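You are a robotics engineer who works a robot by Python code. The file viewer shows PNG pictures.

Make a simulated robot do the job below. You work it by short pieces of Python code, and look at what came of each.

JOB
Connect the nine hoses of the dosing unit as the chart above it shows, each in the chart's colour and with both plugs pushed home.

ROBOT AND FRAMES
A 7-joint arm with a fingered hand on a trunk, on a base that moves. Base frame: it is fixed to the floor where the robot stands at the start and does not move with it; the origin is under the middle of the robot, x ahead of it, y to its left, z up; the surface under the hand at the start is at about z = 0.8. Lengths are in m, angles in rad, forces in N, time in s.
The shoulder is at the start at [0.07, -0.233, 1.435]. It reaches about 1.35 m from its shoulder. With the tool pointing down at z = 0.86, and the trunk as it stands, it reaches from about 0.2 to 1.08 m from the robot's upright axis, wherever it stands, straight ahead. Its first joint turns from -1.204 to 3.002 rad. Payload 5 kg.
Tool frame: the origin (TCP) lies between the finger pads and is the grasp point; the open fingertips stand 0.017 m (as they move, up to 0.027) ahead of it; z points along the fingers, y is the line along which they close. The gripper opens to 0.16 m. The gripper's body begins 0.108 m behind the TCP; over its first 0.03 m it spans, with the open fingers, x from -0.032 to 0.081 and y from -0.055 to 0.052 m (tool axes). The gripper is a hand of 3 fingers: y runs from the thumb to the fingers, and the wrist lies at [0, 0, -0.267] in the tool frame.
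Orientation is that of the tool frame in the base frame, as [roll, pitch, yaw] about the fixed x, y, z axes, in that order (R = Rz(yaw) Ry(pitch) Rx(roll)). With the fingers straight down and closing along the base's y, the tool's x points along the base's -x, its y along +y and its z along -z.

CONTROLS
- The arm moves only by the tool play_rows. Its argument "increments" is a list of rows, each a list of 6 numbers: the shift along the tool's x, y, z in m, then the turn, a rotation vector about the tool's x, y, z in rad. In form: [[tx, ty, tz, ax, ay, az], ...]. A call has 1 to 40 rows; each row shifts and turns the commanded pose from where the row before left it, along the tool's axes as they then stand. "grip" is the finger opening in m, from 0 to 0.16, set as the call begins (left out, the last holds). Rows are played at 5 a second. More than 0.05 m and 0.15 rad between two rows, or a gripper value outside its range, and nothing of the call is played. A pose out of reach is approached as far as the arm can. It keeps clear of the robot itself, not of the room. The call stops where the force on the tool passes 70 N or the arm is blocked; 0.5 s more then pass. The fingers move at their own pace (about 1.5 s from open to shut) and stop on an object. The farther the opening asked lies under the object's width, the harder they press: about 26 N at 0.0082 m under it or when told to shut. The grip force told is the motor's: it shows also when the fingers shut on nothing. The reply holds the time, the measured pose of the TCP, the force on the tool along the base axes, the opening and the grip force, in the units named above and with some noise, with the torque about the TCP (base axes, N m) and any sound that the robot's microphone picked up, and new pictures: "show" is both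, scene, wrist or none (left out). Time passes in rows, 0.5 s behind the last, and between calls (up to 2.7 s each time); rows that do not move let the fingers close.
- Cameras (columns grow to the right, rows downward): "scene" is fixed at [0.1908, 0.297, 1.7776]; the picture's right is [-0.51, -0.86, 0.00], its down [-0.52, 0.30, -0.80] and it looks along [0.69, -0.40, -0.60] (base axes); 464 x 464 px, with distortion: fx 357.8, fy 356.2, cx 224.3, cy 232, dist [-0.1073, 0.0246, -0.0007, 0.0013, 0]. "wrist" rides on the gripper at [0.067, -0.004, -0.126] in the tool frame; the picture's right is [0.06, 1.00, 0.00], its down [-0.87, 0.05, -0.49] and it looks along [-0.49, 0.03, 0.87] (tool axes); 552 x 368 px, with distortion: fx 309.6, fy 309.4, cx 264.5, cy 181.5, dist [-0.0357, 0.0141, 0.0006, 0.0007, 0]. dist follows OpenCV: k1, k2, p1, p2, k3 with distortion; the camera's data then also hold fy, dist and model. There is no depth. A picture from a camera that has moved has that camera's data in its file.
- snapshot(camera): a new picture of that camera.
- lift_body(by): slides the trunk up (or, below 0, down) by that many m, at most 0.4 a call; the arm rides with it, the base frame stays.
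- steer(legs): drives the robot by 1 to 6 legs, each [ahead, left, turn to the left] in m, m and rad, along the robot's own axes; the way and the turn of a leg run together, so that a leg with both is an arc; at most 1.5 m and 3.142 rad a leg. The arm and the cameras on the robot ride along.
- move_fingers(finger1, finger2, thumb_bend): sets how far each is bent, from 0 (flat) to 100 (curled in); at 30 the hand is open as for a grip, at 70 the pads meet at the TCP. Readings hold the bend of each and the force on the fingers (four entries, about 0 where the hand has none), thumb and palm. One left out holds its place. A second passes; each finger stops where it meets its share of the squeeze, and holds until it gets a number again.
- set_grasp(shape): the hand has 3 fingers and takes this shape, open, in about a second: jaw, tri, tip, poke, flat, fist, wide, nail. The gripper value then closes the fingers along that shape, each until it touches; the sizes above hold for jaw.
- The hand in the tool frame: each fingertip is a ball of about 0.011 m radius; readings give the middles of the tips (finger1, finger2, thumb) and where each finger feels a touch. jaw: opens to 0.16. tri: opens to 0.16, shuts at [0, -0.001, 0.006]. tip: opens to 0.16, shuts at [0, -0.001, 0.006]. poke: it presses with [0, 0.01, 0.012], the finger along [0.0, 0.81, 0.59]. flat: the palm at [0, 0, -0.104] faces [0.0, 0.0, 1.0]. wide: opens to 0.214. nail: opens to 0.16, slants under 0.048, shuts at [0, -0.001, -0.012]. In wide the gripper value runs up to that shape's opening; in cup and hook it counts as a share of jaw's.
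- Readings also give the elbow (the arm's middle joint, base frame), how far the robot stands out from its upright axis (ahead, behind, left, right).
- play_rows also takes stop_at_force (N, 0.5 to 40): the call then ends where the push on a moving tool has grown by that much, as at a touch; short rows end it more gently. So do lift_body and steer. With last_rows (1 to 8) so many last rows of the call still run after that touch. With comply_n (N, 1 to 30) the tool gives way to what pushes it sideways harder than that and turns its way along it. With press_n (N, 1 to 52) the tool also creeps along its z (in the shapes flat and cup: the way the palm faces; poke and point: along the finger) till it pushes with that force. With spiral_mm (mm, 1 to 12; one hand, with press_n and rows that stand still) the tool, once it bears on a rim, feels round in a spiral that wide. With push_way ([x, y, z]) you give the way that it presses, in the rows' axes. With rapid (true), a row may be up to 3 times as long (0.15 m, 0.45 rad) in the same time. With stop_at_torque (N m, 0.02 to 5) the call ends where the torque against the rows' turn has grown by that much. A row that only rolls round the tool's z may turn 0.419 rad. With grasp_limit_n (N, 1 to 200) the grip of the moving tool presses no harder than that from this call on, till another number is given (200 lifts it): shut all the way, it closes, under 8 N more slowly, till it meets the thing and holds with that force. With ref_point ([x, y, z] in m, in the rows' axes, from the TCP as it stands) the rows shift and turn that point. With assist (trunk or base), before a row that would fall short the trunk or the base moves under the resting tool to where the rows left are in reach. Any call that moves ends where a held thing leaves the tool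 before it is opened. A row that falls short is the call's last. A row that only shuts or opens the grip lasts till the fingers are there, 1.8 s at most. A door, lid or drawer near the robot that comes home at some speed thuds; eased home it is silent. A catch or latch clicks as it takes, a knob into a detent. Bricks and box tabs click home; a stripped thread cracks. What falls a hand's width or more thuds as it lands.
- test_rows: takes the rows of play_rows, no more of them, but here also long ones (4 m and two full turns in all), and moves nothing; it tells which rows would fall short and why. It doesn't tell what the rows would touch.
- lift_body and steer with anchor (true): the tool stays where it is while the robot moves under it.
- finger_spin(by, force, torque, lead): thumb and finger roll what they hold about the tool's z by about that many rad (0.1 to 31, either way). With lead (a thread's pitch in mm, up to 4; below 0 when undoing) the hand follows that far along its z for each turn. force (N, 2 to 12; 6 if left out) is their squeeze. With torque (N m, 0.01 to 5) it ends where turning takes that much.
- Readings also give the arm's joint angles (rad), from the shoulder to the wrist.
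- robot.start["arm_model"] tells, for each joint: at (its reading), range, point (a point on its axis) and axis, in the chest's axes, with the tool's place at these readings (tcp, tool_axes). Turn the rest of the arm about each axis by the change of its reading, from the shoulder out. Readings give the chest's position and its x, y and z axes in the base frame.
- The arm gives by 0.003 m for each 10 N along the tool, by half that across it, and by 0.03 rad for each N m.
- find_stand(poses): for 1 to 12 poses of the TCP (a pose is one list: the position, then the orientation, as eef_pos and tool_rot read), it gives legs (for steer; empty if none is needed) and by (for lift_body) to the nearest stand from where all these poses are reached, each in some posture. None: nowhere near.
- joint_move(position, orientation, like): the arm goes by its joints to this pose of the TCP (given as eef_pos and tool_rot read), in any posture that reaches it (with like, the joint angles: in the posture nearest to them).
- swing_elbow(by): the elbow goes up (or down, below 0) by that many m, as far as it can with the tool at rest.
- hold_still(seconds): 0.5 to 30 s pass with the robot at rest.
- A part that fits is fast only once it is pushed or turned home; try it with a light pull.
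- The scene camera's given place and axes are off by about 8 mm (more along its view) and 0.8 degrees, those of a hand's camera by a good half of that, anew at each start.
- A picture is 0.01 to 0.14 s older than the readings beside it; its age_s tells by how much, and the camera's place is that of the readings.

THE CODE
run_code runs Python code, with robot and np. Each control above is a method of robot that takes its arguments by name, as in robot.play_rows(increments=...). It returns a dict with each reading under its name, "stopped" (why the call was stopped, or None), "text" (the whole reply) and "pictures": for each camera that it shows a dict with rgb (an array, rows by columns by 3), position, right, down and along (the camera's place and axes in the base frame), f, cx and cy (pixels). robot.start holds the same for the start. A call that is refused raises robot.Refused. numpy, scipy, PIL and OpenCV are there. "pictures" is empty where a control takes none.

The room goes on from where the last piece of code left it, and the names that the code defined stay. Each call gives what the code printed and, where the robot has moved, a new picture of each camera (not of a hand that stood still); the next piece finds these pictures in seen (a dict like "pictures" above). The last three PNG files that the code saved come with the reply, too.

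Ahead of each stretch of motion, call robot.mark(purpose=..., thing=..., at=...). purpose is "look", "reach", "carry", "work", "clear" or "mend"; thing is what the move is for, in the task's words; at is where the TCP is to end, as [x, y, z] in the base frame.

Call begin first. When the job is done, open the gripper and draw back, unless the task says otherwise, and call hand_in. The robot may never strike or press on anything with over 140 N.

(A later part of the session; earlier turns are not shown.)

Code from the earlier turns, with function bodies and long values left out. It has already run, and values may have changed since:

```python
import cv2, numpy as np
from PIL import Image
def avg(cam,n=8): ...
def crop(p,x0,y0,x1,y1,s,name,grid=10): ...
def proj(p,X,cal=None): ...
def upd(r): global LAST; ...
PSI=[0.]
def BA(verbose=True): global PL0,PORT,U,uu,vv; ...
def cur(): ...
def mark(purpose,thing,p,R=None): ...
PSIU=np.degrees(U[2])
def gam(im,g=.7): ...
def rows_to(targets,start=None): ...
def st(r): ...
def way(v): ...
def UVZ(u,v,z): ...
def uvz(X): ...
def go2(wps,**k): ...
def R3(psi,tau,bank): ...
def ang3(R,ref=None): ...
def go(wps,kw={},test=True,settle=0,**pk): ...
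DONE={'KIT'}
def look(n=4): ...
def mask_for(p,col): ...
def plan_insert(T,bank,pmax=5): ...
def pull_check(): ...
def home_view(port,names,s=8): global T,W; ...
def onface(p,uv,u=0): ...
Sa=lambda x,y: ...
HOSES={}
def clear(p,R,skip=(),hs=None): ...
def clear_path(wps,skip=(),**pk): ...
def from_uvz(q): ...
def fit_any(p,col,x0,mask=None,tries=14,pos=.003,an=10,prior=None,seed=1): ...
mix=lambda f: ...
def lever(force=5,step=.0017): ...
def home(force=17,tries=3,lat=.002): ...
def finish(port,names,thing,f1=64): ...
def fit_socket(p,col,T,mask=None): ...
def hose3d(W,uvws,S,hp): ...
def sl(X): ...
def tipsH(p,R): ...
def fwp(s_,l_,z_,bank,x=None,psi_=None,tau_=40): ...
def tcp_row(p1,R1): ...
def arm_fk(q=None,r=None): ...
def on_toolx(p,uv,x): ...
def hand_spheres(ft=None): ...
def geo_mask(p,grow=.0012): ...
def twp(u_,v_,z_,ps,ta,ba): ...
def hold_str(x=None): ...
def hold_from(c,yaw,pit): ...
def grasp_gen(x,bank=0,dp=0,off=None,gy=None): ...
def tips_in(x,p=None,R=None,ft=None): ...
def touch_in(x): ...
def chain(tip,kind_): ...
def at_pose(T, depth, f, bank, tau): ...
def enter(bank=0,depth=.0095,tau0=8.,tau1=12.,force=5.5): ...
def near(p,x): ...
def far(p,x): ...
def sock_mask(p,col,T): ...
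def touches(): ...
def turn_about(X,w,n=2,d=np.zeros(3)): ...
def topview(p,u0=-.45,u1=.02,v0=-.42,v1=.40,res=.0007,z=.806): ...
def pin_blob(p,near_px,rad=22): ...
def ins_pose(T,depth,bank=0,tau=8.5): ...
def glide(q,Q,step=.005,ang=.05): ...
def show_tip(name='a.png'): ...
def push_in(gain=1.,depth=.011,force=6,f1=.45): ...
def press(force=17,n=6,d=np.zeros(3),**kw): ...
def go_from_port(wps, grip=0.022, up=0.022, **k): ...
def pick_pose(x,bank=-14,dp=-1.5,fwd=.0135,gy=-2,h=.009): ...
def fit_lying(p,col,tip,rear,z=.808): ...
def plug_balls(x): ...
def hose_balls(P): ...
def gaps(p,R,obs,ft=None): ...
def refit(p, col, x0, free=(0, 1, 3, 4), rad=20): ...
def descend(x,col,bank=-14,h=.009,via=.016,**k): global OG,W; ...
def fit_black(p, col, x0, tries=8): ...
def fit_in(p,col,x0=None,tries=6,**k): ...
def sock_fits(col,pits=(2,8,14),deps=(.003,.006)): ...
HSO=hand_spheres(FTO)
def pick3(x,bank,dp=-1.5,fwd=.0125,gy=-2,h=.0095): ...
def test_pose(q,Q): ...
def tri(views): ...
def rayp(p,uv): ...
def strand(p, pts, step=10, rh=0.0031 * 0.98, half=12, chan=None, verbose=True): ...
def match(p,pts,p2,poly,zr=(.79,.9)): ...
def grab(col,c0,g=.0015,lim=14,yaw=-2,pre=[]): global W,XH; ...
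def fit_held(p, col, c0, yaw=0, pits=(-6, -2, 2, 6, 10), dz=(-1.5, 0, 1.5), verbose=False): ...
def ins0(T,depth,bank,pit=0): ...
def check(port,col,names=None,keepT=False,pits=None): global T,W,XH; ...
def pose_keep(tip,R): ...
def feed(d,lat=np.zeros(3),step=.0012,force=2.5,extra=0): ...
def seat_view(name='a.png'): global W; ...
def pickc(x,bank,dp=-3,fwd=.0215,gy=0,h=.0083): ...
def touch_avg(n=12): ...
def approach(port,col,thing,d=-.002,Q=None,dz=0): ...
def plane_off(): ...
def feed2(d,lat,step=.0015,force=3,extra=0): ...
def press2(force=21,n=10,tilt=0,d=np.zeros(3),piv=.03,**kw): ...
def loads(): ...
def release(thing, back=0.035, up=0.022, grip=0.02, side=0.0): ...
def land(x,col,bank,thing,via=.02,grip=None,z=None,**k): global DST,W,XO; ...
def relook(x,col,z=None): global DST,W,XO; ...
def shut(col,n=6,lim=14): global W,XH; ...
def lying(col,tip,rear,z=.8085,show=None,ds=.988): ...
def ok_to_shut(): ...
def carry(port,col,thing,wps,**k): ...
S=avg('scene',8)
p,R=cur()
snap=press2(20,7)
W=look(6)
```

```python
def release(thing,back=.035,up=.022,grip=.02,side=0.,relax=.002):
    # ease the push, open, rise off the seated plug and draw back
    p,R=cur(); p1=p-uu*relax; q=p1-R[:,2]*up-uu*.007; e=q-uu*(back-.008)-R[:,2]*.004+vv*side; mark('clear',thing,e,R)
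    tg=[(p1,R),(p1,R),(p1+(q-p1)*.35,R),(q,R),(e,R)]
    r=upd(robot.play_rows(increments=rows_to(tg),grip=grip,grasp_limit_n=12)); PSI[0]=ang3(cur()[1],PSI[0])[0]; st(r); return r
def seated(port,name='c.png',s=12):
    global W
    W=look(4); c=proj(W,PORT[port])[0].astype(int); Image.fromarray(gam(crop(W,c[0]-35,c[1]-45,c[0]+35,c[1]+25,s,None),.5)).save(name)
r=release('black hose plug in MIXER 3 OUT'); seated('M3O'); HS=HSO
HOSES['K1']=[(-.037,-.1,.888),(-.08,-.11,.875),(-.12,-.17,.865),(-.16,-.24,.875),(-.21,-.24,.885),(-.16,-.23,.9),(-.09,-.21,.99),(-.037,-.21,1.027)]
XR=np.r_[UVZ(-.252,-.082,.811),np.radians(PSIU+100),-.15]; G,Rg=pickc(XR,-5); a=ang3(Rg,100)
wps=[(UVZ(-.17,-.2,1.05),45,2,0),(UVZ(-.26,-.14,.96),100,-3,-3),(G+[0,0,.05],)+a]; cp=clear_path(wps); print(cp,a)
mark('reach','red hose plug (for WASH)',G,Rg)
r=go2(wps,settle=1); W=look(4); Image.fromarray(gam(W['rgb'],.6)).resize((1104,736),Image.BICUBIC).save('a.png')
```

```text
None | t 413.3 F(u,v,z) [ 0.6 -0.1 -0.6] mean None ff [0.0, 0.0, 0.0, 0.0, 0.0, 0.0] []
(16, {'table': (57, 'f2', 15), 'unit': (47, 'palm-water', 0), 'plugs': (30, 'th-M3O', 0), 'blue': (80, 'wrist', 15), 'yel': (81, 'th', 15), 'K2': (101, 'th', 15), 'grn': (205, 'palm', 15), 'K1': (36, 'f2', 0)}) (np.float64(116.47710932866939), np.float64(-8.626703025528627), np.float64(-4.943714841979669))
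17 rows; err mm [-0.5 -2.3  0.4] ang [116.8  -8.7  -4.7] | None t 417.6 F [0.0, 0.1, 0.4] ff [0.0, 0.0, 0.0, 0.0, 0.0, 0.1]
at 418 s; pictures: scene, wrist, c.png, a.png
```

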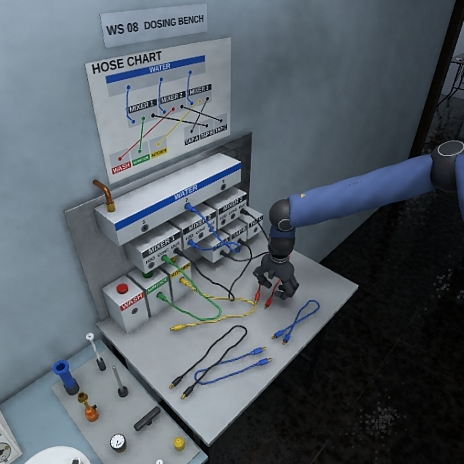

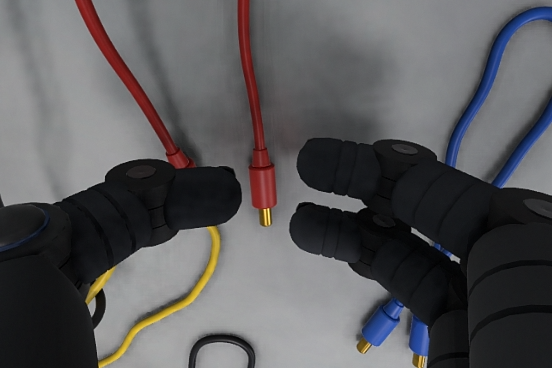

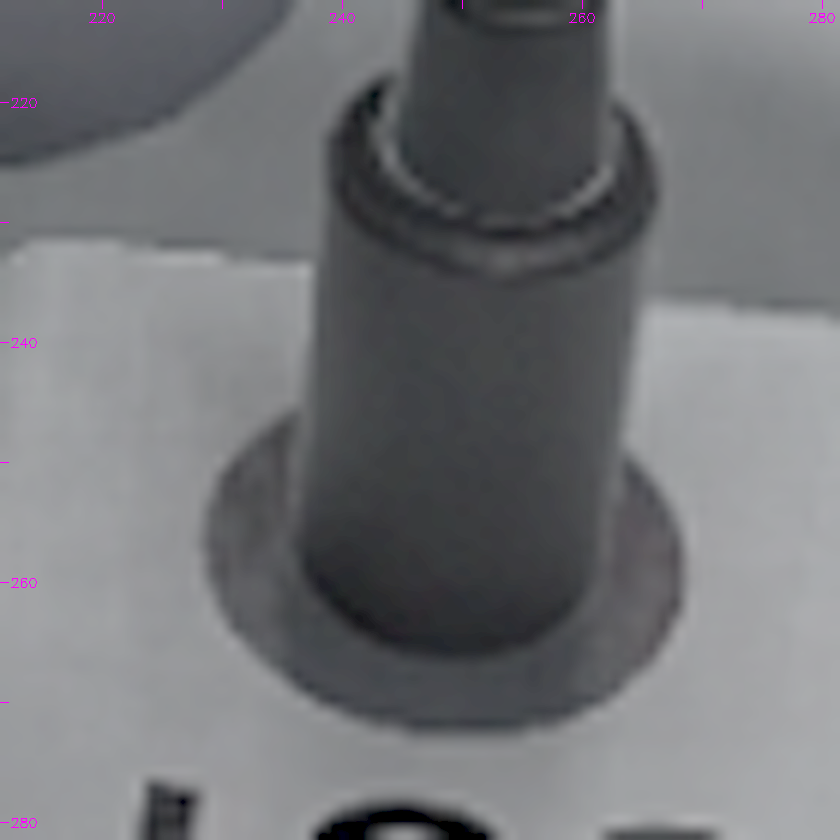

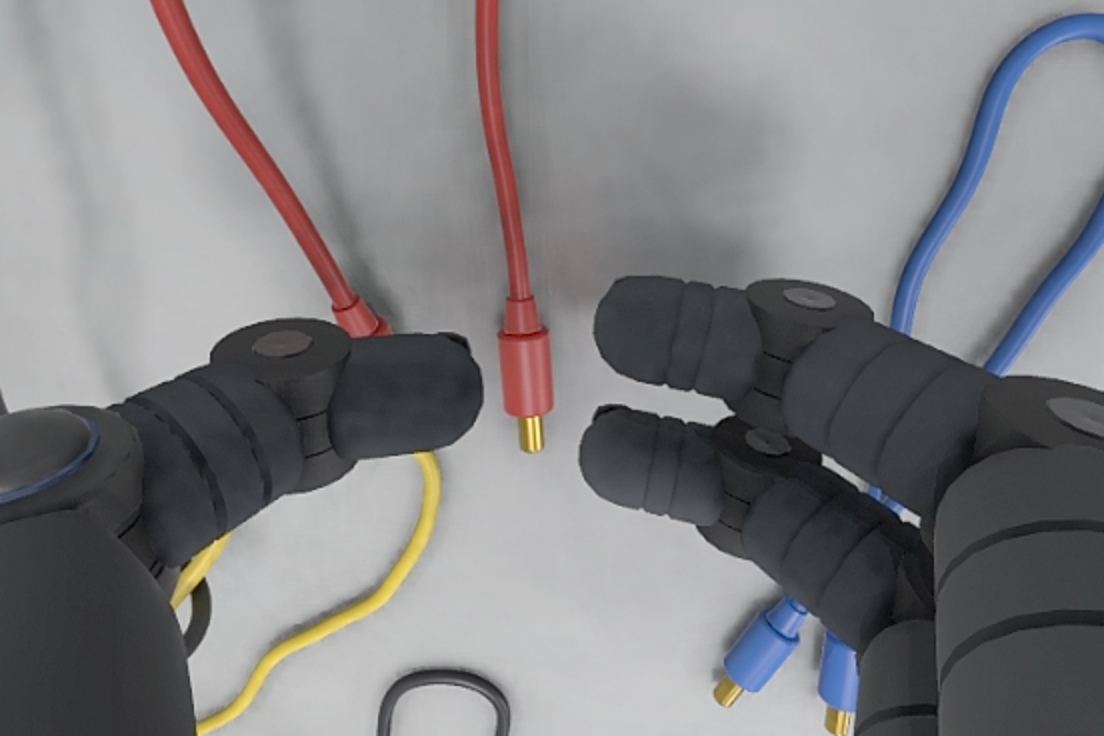

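```python
XR=lying('R',(266,226),(260,149),show='b.png')
land(XR,'R',-5,'red hose plug (for WASH)',h=.0072,dp=-1.5)
if ok_to_shut(): DS=DST-.008; shut('R')
```

```text
R [-0.2486 -0.0825  0.8081] rel 108.7 pitch -1.4 scale 0.984 fit 0.18 52 56
7 rows; err mm [1.7 0.6 2.8] ang [124.2   0.1  -5. ] | None t 419.2 F [0.1, -1.5, 1.3] ff [0.0, 0.0, 0.0, 0.0, 1.4, 0.1] 
fit 108.0 0.19 92 98 hold (array([21.6,  2. , -7.3]), array([0.1, 3.3]))
on the table: scale 0.999 [-0.2495 -0.0816  0.8079] pitch 0.3 (array([23.4,  2.1, -9.3]), array([0.1, 3.3])) {'rear': [-38.1, 19.9, 7.5], 'front': [-8.0, 20.3, 8.5], 'thumb': [-22.8, -22.5, 14.0]}
h at thumb 10.6
at 419 s; pictures: scene, wrist, b.png, a.png
```

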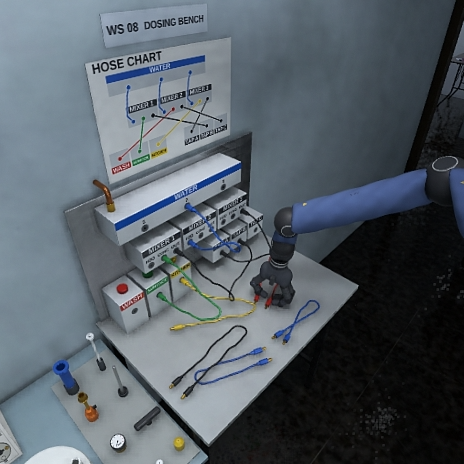

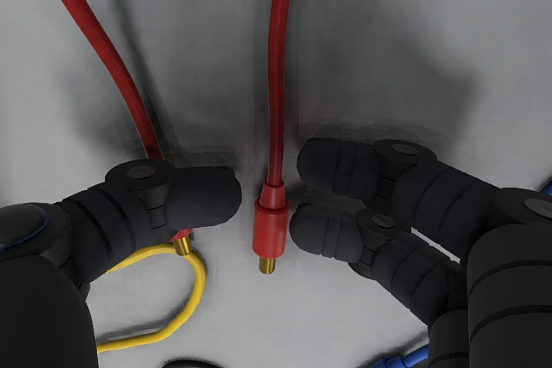

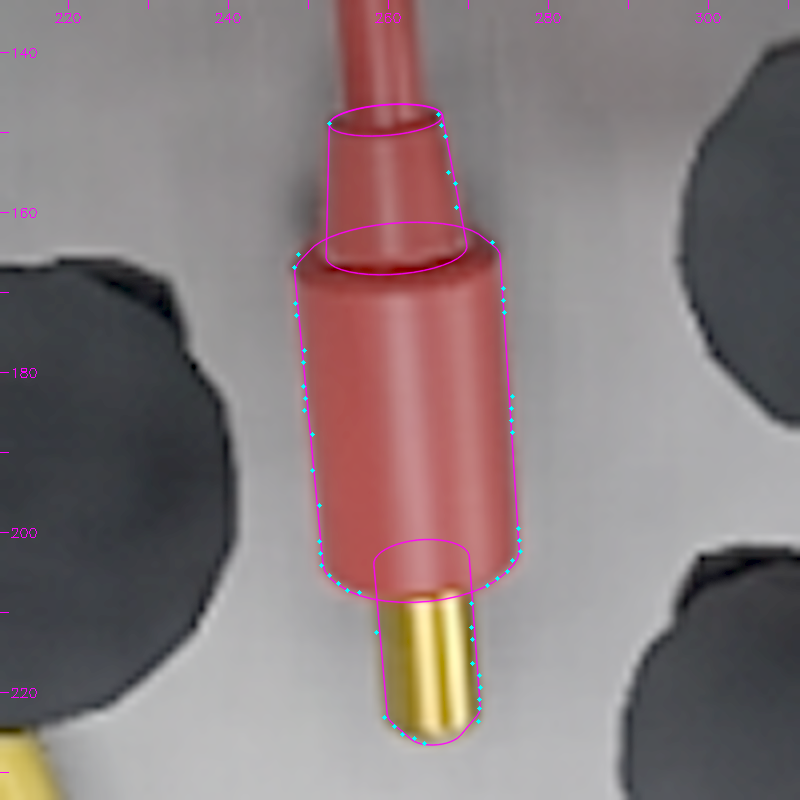

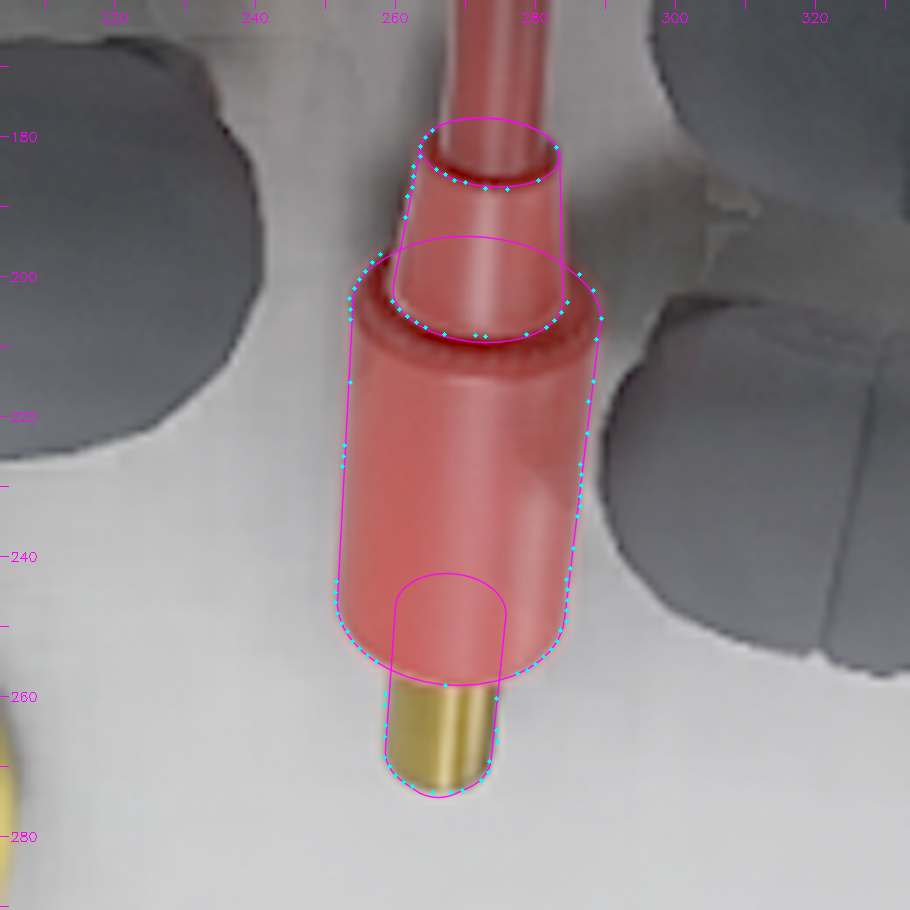

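```python
XO2=XO.copy(); G,Rg=pickc(XO2,-9,h=.0072,dp=-1.5,fwd=.0222); r=upd(robot.play_rows(increments=rows_to(glide(G,Rg,step=.004)))); st(r); print((cur()[0]-G)*1000); relook(XO2,'R')
if ok_to_shut(): DS=DST-.008; shut('R')
```

```text
None | t 420.8 F(u,v,z) [-1.2 -1.6  1.6] mean None ff [0.7, 0.0, 0.0, 0.0, 0.7, 0.0] []
[1.34962421 0.34156489 0.26465203]
fit 107.5 0.16 89 100 hold (array([20.6, -0. , -5.1]), array([-0.1,  1.3]))
on the table: scale 0.996 [-0.2486 -0.0821  0.8078] pitch -0.0 (array([22.1,  0.1, -6.8]), array([-0.1,  1.3])) {'rear': [-37.7, 20.7, 2.1], 'front': [-7.2, 22.4, 3.8], 'thumb': [-22.5, -20.9, 12.7]}
h at thumb 7.3
None | t 423.8 F(u,v,z) [-0.4 -0.6  0.1] mean [-0.14, -0.35, 0.73] ff [0.0, 4.1, 0.0, 0.0, 6.3, 0.0] []
[[0.0156, 0.0069, -0.0125], [-0.015, 0.0134, -0.0123], [0.0002, -0.0149, -0.0133]] 0.0011 8.8 [None, [-0.0159, 0.0045, -0.0081], [-0.0033, -0.0062, -0.0059]]
fit 73.0 0.14 50 52 hold (array([21.3, -2.5, -5.7]), array([0.9, 1.3]))
at 424 s; pictures: scene, wrist, a.png
```

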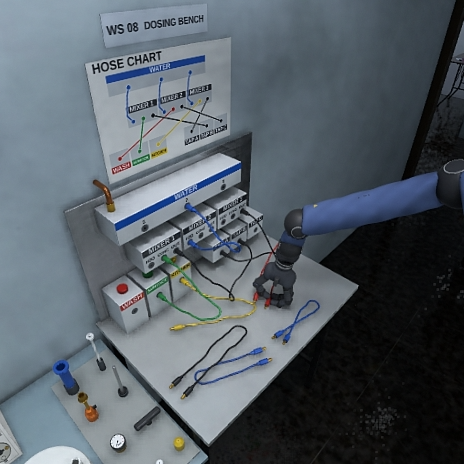

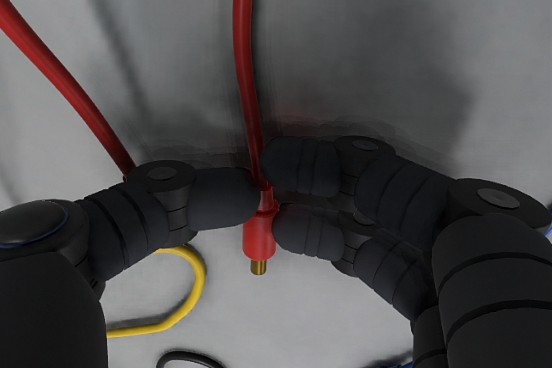

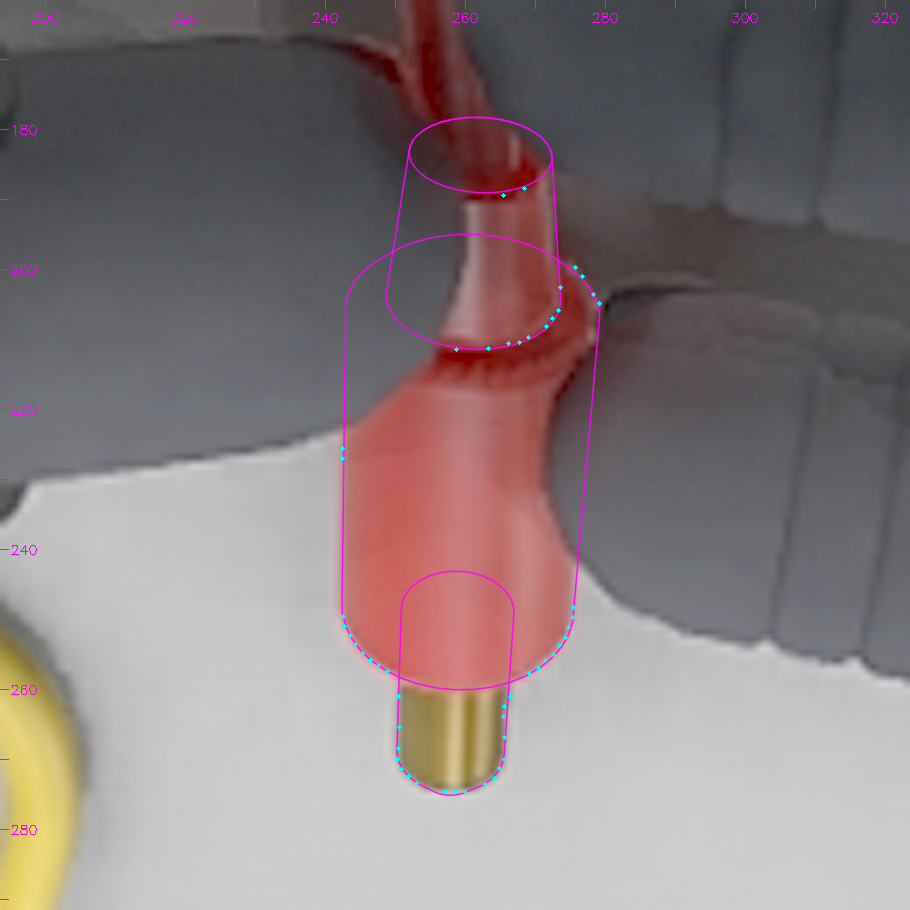

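```python
HS=hand_spheres(); T=PORT['WASH']+[0,0,.001]-vv*.0004
for b in(-5,-12,-18): print(b,np.round(ang3(ins0(T,0,b,1.5)[1],0),1),clear(*ins0(T,.0157,b,3)))
q,Q=ins0(T,-.009,-14,1.5); p,R=cur(); a=ang3(Q,15)
wps=[(p+[0,0,.05]-uu*.015,PSI[0],1,-8),(UVZ(-.33,.0,.94),105,2,-3),(UVZ(-.33,.17,.985),75,3,-5),(UVZ(-.28,.27,.985),50,3,-10)]
cp=clear_path(wps); print(cp); mark('carry','red hose plug to WASH',q,Q)
r=go(wps,vmax=.034,settle=1); S=avg('scene',3); Image.fromarray(gam(crop(S,170,205,330,345,7,None),.7)).save('c.png')
```

```text
-5 [14.8  3.3 -5. ] {'table': (77, 'f1'), 'unit': (7, 'f2-WASH'), 'plugs': (44, 'th-SURF'), 'blue': (192, 'th'), 'yel': (137, 'th'), 'K2': (138, 'th'), 'grn': (47, 'th'), 'K1': (328, 'th')}
-12 [ 14.8   3.4 -12. ] {'table': (76, 'f1'), 'unit': (7, 'f2-WASH'), 'plugs': (49, 'th-SURF'), 'blue': (197, 'th'), 'yel': (146, 'th'), 'K2': (141, 'th'), 'grn': (53, 'th'), 'K1': (336, 'th')}
-18 [ 14.8   3.5 -18. ] {'table': (74, 'f1'), 'unit': (7, 'f2-WASH'), 'plugs': (53, 'th-SURF'), 'blue': (201, 'th'), 'yel': (153, 'th'), 'K2': (145, 'th'), 'grn': (57, 'th'), 'K1': (344, 'th')}
(15, {'table': (13, 'f2', 0), 'unit': (176, 'th-TA', 0), 'plugs': (124, 'th-TA', 0), 'blue': (53, 'palm', 6), 'yel': (53, 'th', 0), 'K2': (84, 'th', 0), 'grn': (113, 'th', 8), 'K1': (66, 'cam', 0)})
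18 rows; err mm [-4.  -0.9  0.6] ang [50.3  3.1 -9.8] | None t 427.9 F [-0.5, -1.1, -0.6] ff [0.0, 8.0, 0.1, 0.0, 12.4, 0.0]
at 428 s; pictures: scene, wrist, c.png
```

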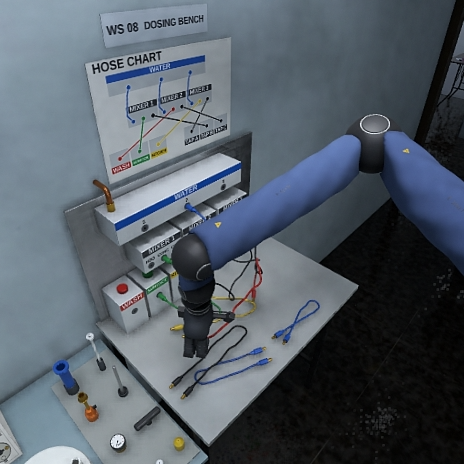

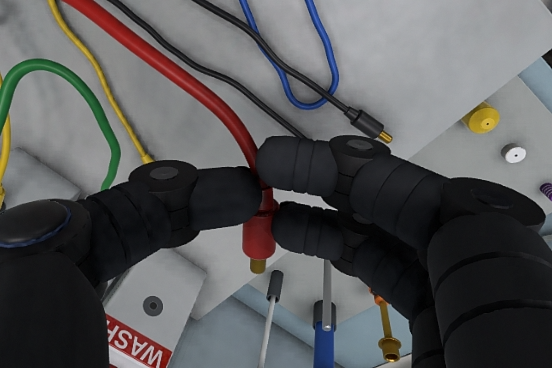

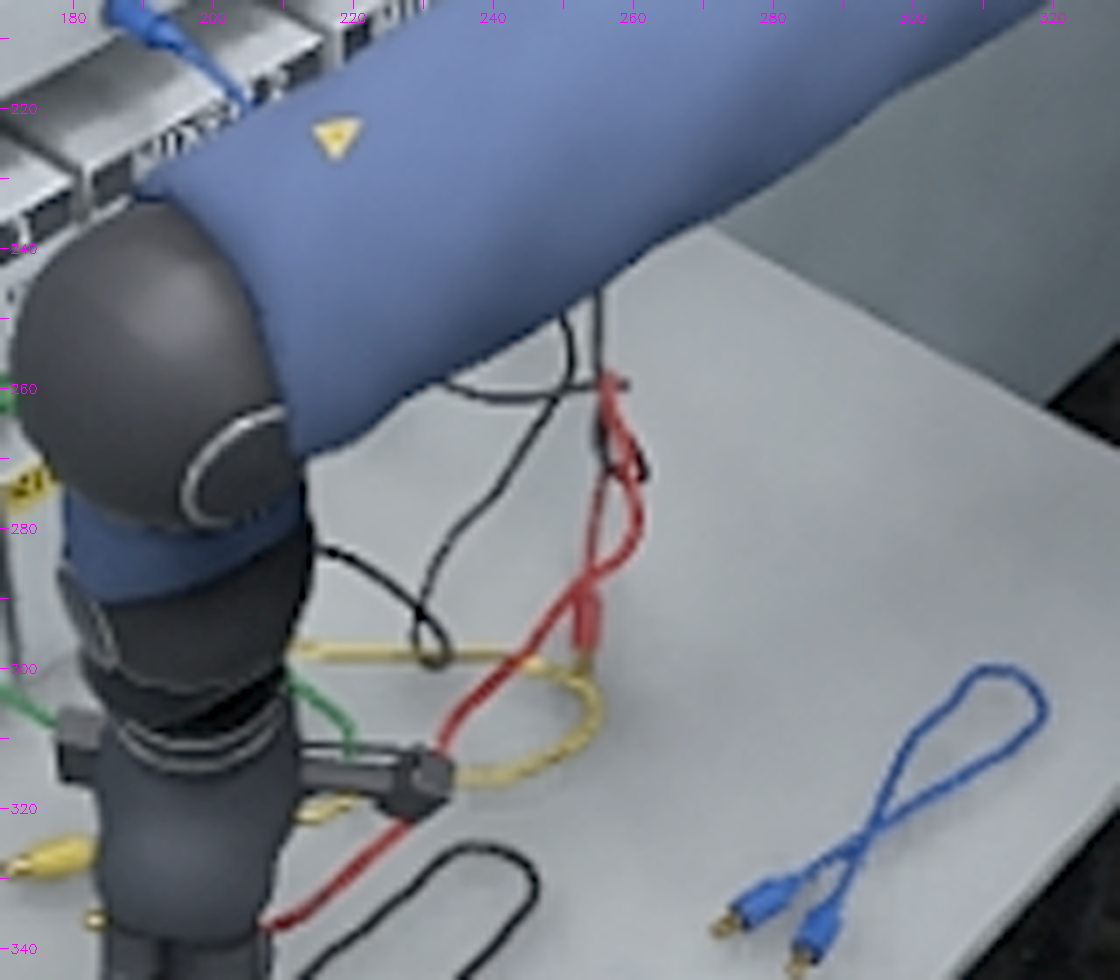

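```python
p,R=cur(); e=UVZ(-.29,.37,1.02); Q=R3(60,3,-10); mark('carry','red hose plug to WASH (drawing the hose free)',e,Q)
rows=rows_to(glide(e,Q,step=.012)); print(robot.test_rows(increments=rows)['text'][:40])
r=upd(robot.play_rows(increments=rows,stop_at_force=3)); st(r); PSI[0]=ang3(cur()[1],PSI[0])[0]; print(uvz(cur()[0])); S=avg('scene',3); Image.fromarray(gam(crop(S,170,205,330,345,7,None),.7)).save('c.png')
```

```text
every row is in reach
fingertips at the 
None | t 432.7 F(u,v,z) [-0.4 -1.5 -0.4] mean None ff [0.1, 8.0, 0.0, 0.1, 12.7, 0.0] []
[-0.2866  0.3694  1.0198]
at 433 s; pictures: scene, wrist, c.png
```

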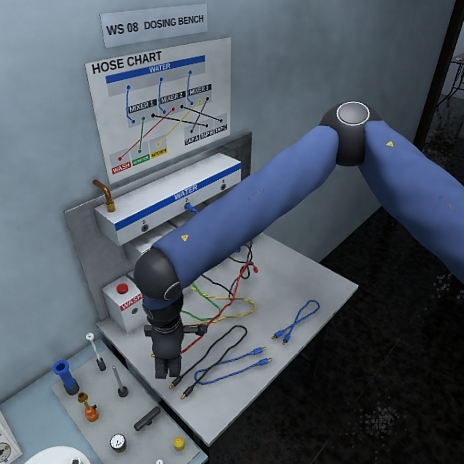

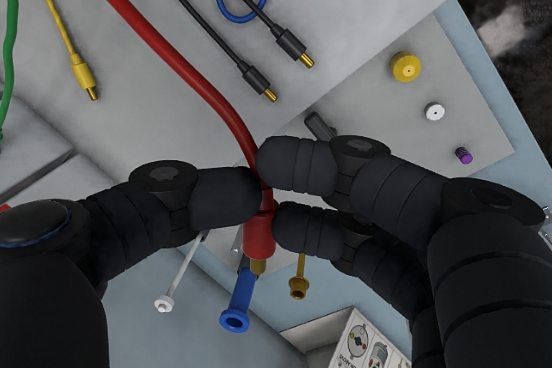

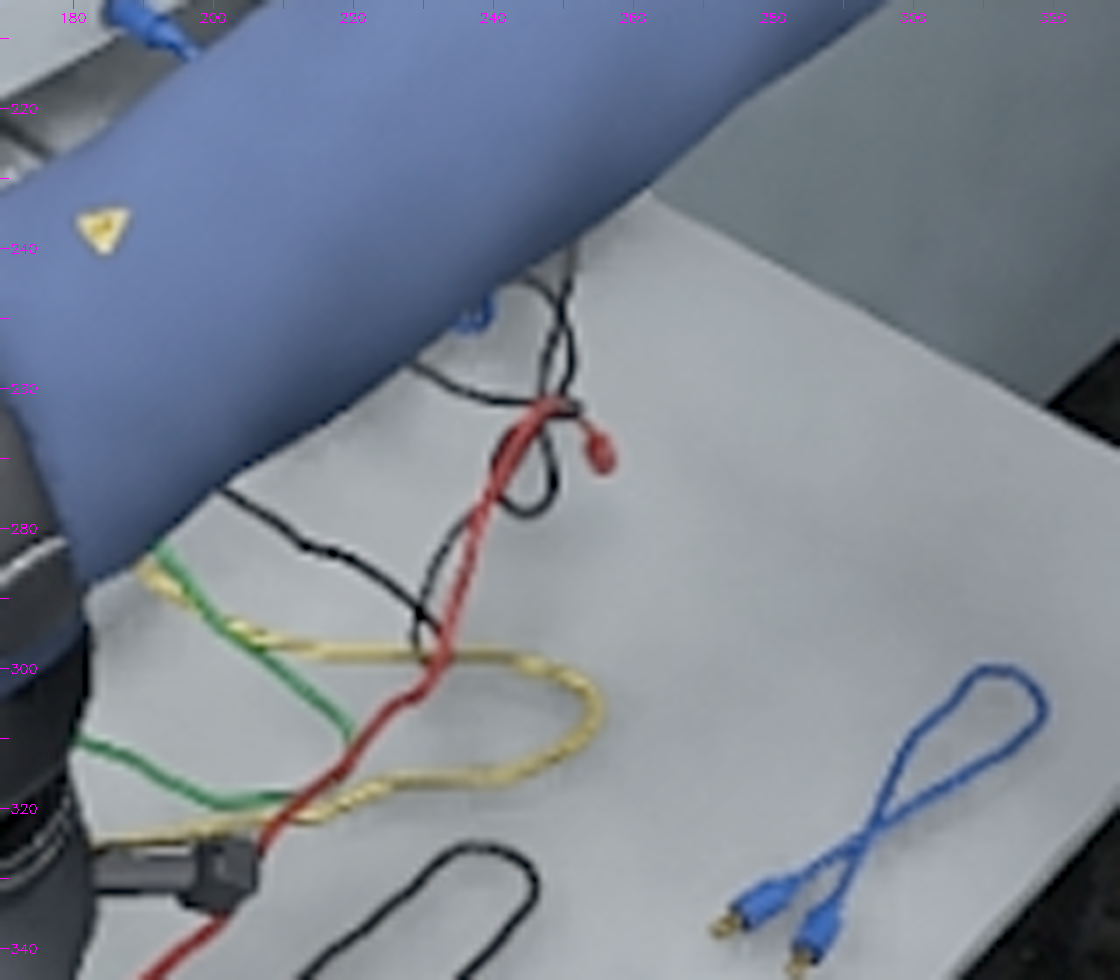

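```python
e=UVZ(-.315,.445,1.01); Q=R3(62,3,-10); mark('carry','red hose plug to WASH (drawing the hose free)',e,Q)
rows=rows_to(glide(e,Q,step=.012)); print(robot.test_rows(increments=rows)['text'][:40])
r=upd(robot.play_rows(increments=rows,stop_at_force=2.5)); st(r); PSI[0]=ang3(cur()[1],PSI[0])[0]; print(uvz(cur()[0])); S=avg('scene',3); Image.fromarray(gam(crop(S,170,205,330,345,7,None),.7)).save('c.png')
```

```text
every row is in reach
fingertips at the 
None | t 436.8 F(u,v,z) [ 0.5 -0.7 -0.2] mean None ff [0.1, 7.9, 0.1, 0.0, 12.6, 0.0] []
[-0.3156  0.4451  1.009 ]
at 437 s; pictures: scene, wrist, c.png
```

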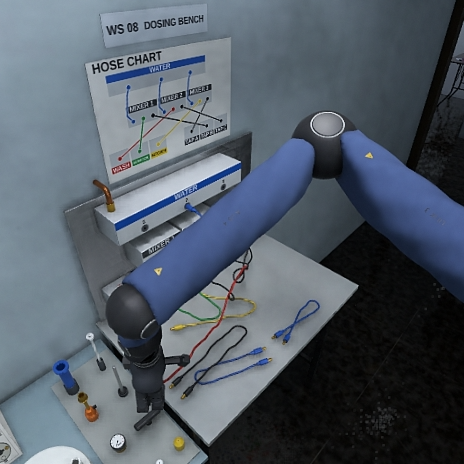

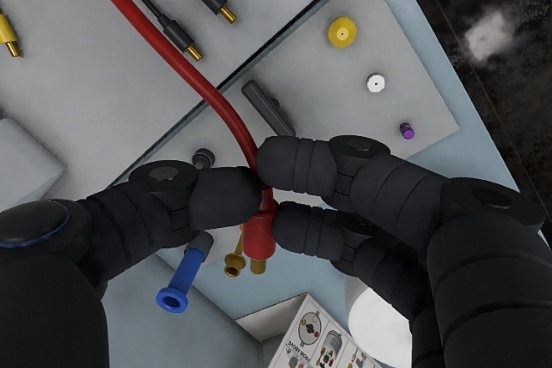

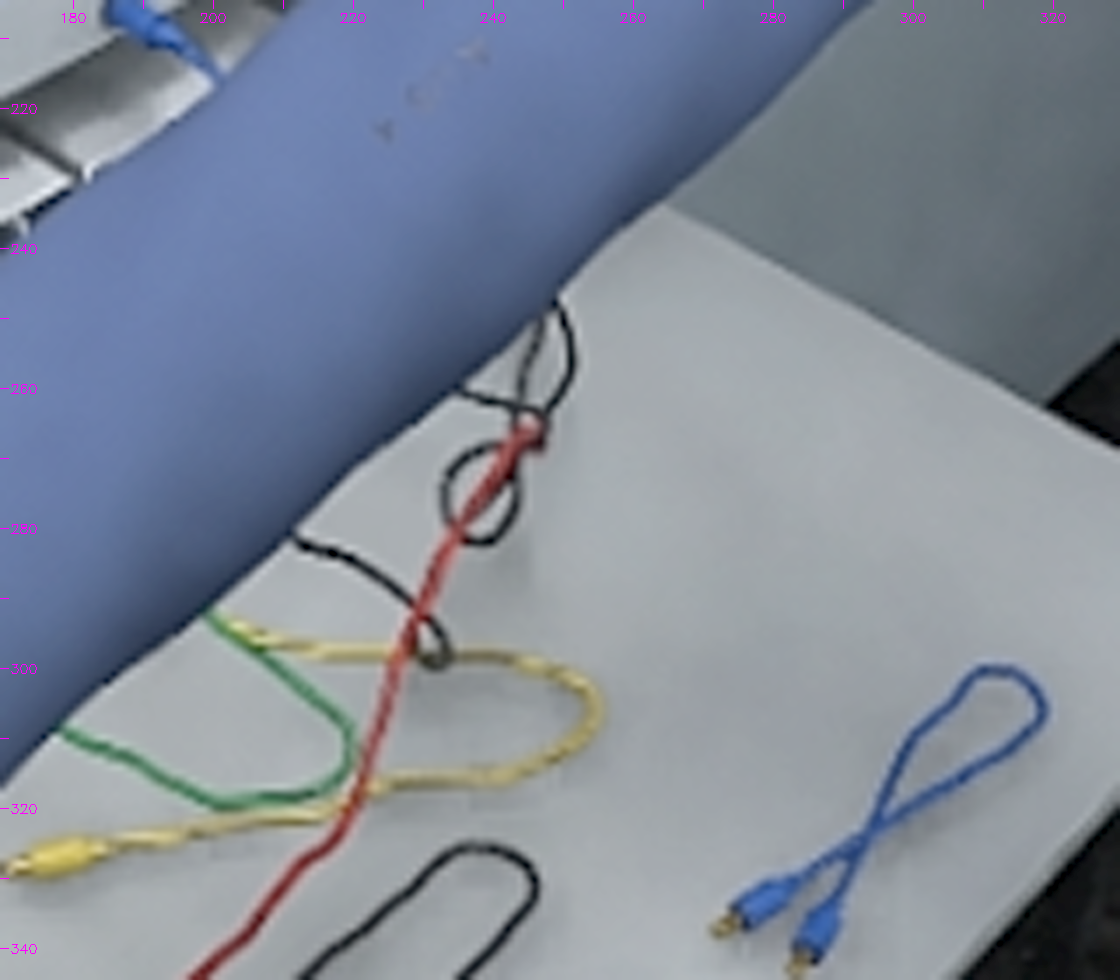

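```python
e=UVZ(-.33,.495,1.01); Q=R3(62,3,-10); mark('carry','red hose plug to WASH (drawing the hose free)',e,Q)
rows=rows_to(glide(e,Q,step=.012)); print(robot.test_rows(increments=rows)['text'][:40])
r=upd(robot.play_rows(increments=rows,stop_at_force=2.5)); st(r); PSI[0]=ang3(cur()[1],PSI[0])[0]; print(uvz(cur()[0])); S=avg('scene',3); Image.fromarray(gam(crop(S,170,235,330,375,7,None),.7)).save('c.png')
```

```text
every row is in reach
fingertips at the 
None | t 439.9 F(u,v,z) [ 0.6  0.8 -0.3] mean None ff [0.1, 7.5, 0.0, 0.1, 12.3, 0.0] [('heard', 'thud')]
[-0.3293  0.4955  1.0104]
at 440 s; pictures: scene, wrist, c.png
```

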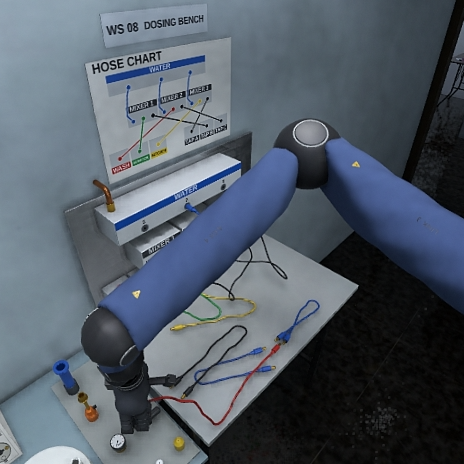

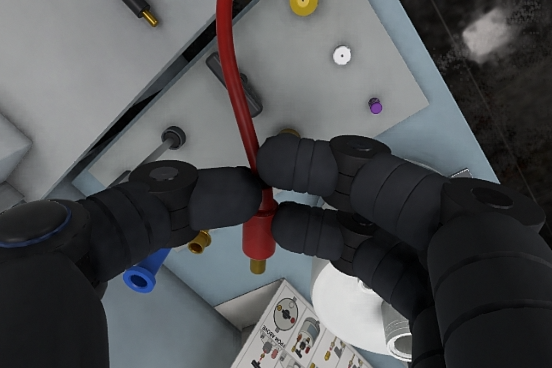

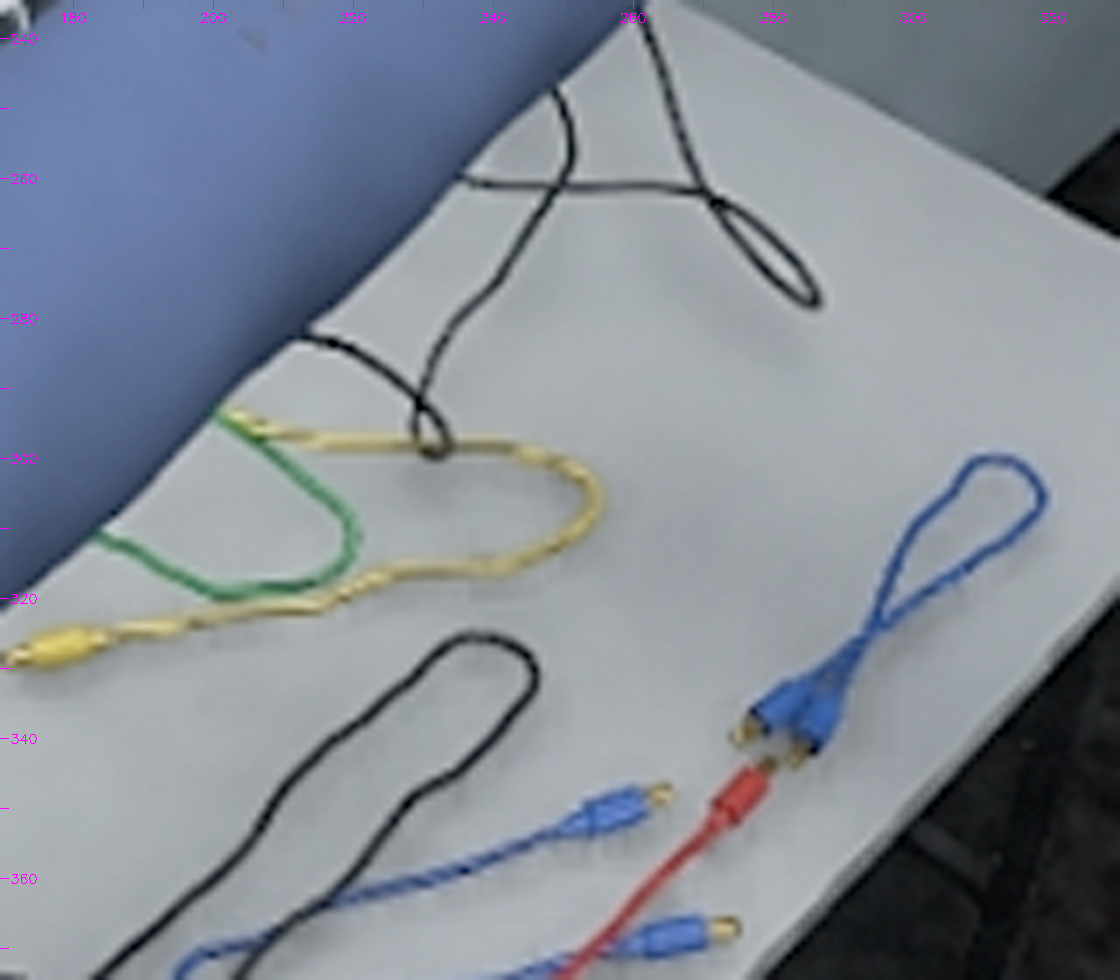

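```python
q,Q=ins0(T,-.009,-14,1.5); a=ang3(Q,15)
wps=[(UVZ(-.2,.36,1.01),35,3,-12),(q-uu*.05+[0,0,.025],)+a,(q-uu*.02,)+a,(q,)+a]
carry('WASH','R','red hose plug to WASH',wps)
```

```text
(12, {'table': (77, 'f1', 10), 'unit': (31, 'f2-WASH', 11), 'plugs': (56, 'th-SURF', 11), 'blue': (198, 'th', 8), 'yel': (151, 'th', 11), 'K2': (141, 'th', 9), 'grn': (59, 'th', 11), 'K1': (340, 'th', 11)})
14 rows; err mm [-0.7  0.1  0.8] ang [ 14.5   3.7 -13.6] | None t 443.5 F [0.1, 0.6, -0.4] ff [0.0, 7.3, 0.0, 0.0, 12.0, 0.0] 
[[0.0157, 0.0058, -0.0115], [-0.0151, 0.0131, -0.0111], [-0.0004, -0.0142, -0.0131]] [None, [-0.0147, 0.0044, -0.0058], [-0.0038, -0.0058, -0.0038]]
fit 56.5 0.16 46 49 hold (array([22.4, -2.5, -6.9]), array([-0. , -0.4]))
ports [('WASH', array([-0.5,  2.5]), 1.021, 42)] offset u,v,z [-0.6  0.2  2. ]
tip err (array([-8. , -1.5, -1.9]), array([-1.2,  0.3])) {'rear': [-38.1, 9.2, 2.7], 'front': [-7.3, 16.7, 2.4], 'thumb': [-22.1, -9.6, 9.9]}
forearm [-0.1008  0.406   1.224 ] [1.642, -0.237, -2.194, 0.878, -1.251, 0.25, 0.885]
at 444 s; pictures: scene, wrist, a.png
```

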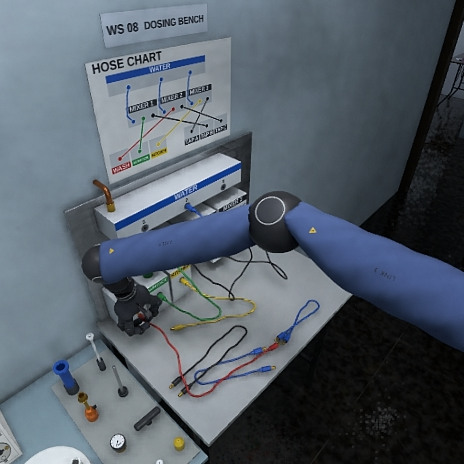

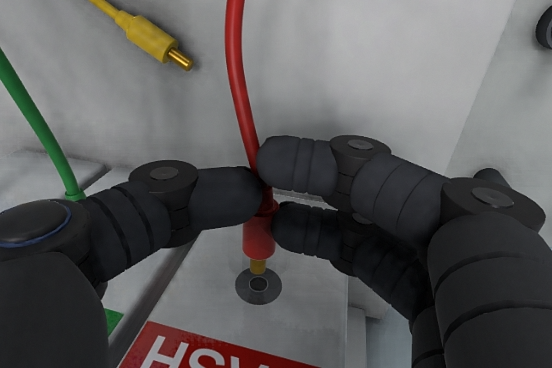

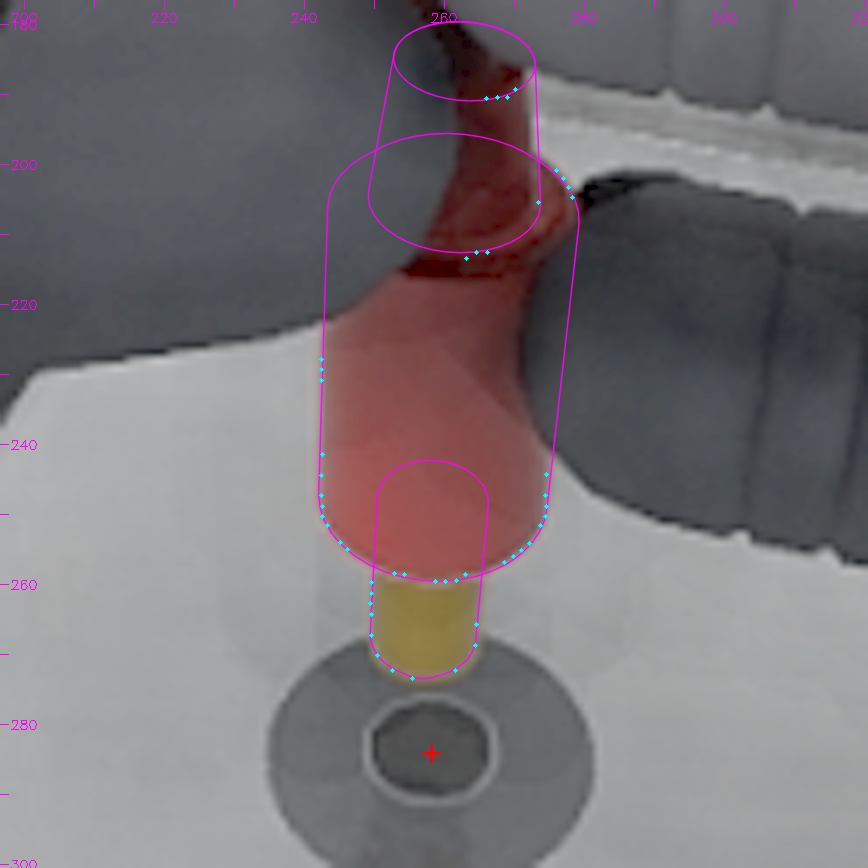

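```python
approach('WASH','R','red hose plug into WASH',d=-.0015,dz=-.0004); e=plane_off()
```

```text
None | t 444.2 F(u,v,z) [-0.5  0.8  0.3] mean None ff [0.1, 7.2, 0.0, 0.1, 12.0, 0.2] []
fit 63.0 0.16 47 49 hold (array([22.3, -2.5, -6.8]), array([-0.3, -0.3]))
ports [('WASH', array([-1.9,  0.8]), 1.007, 42)] offset u,v,z [ 0.2 -0.8  0.6]
tip err (array([-3. , -0.9, -1.4]), array([-1.3,  0.5])) {'rear': [-37.9, 9.0, 2.8], 'front': [-7.2, 16.5, 2.3], 'thumb': [-21.8, -9.8, 9.9]}
offset if at the face (v,z) [-1.6 -4.3]
at 444 s; pictures: scene, wrist, a.png
```

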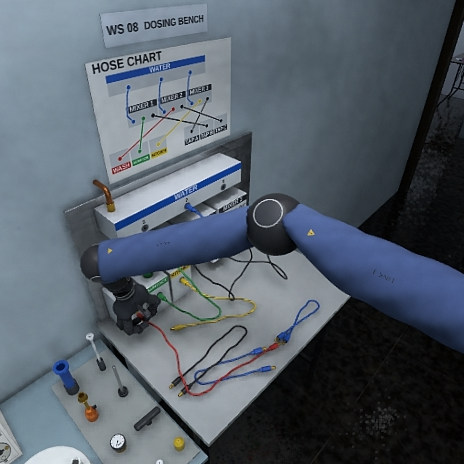

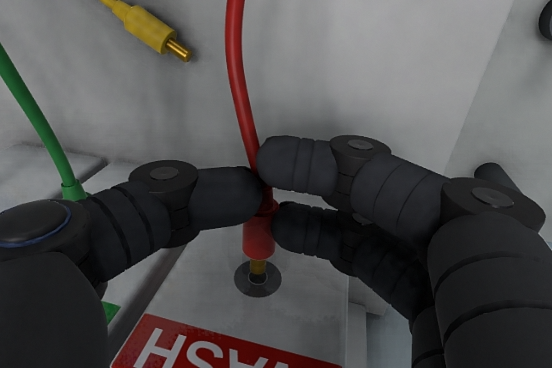

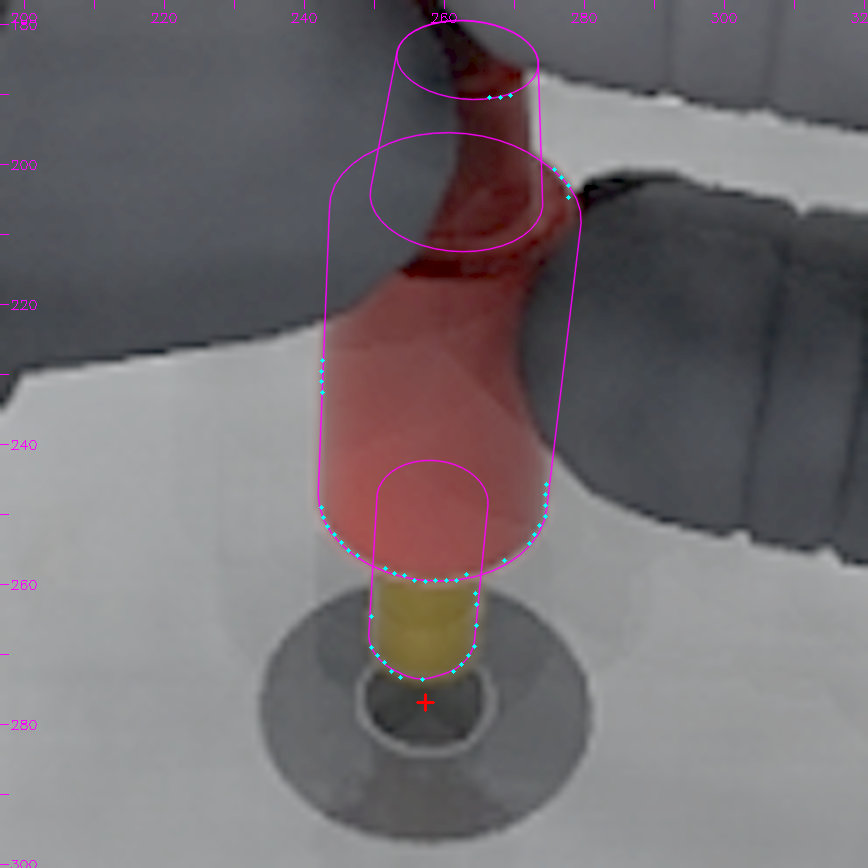

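```python
r=feed(.012,vv*.0005+np.array([0,0,.0008]),step=.0015,force=3); seat_view(); print(touches(),clear(*cur())['unit'])
```

```text
stopped in row 7: the force on the tool changed by as much as was asked; the commanded pose now lies on the row's line, as far along as the tool got | t 446.2 F(u,v,z) [-0.5 -0.2 -0.4] mean None ff [0.1, 7.3, 0.0, 0.0, 13.4, 0.0] []
moved [6.8 1.4 1.9] tip [3.8 0.4 0.5]
[None, [-32.2, 8.6, -1.1], [-42.8, -2.7, -0.8]] (19, 'f2-WASH')
at 446 s; pictures: scene, wrist, a.png
```

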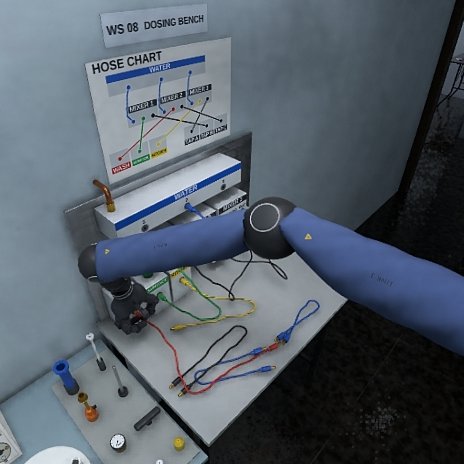

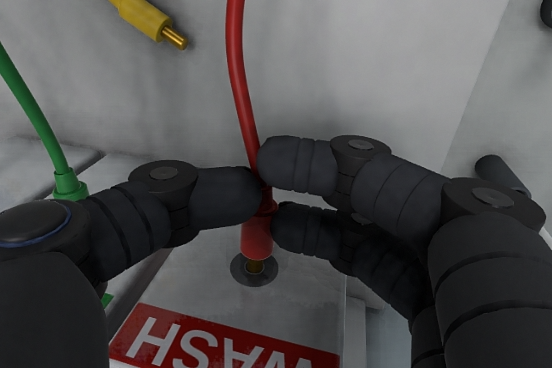

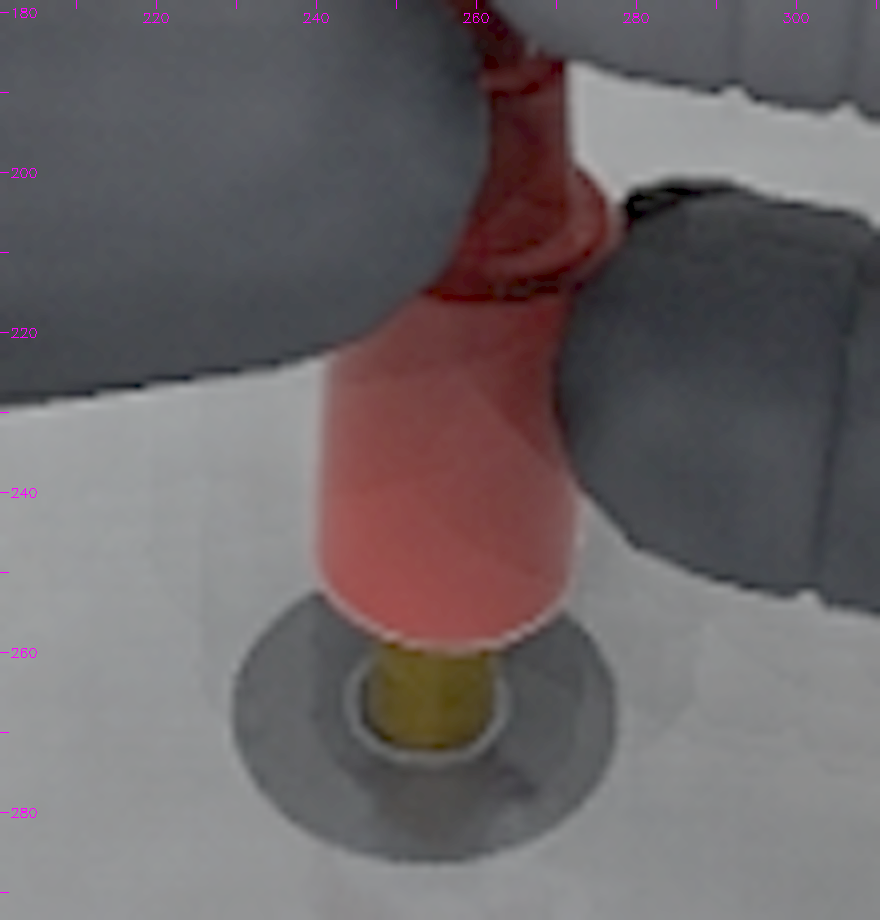

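```python
snap=press2(22,11,tilt=0,d=-vv*.0015,grasp_limit_n=20); print(snap); loads(); seat_view()
```

```text
None | t 448.6 F(u,v,z) [-22.   -1.5   1.9] mean [-13.02, -3.95, 0.89] ff [0.0, 11.9, 0.0, 0.0, 23.6, 0.0] [('heard', 'snap')]
  moved [14.2 -0.3 -0.2] [None, [-20.1, 7.9, -2.8], [-28.3, -2.8, -0.5]] (5, 'f2-WASH')
True
F [-13.6  -0.3   0.9] M about the mouth [ 0.013 -0.024 -0.021] hand [ 14.7   3.6 -13.5] tip (array([17.9,  0.1,  0.2]), array([-1.3,  0.4]))
at 449 s; pictures: scene, wrist, a.png
```

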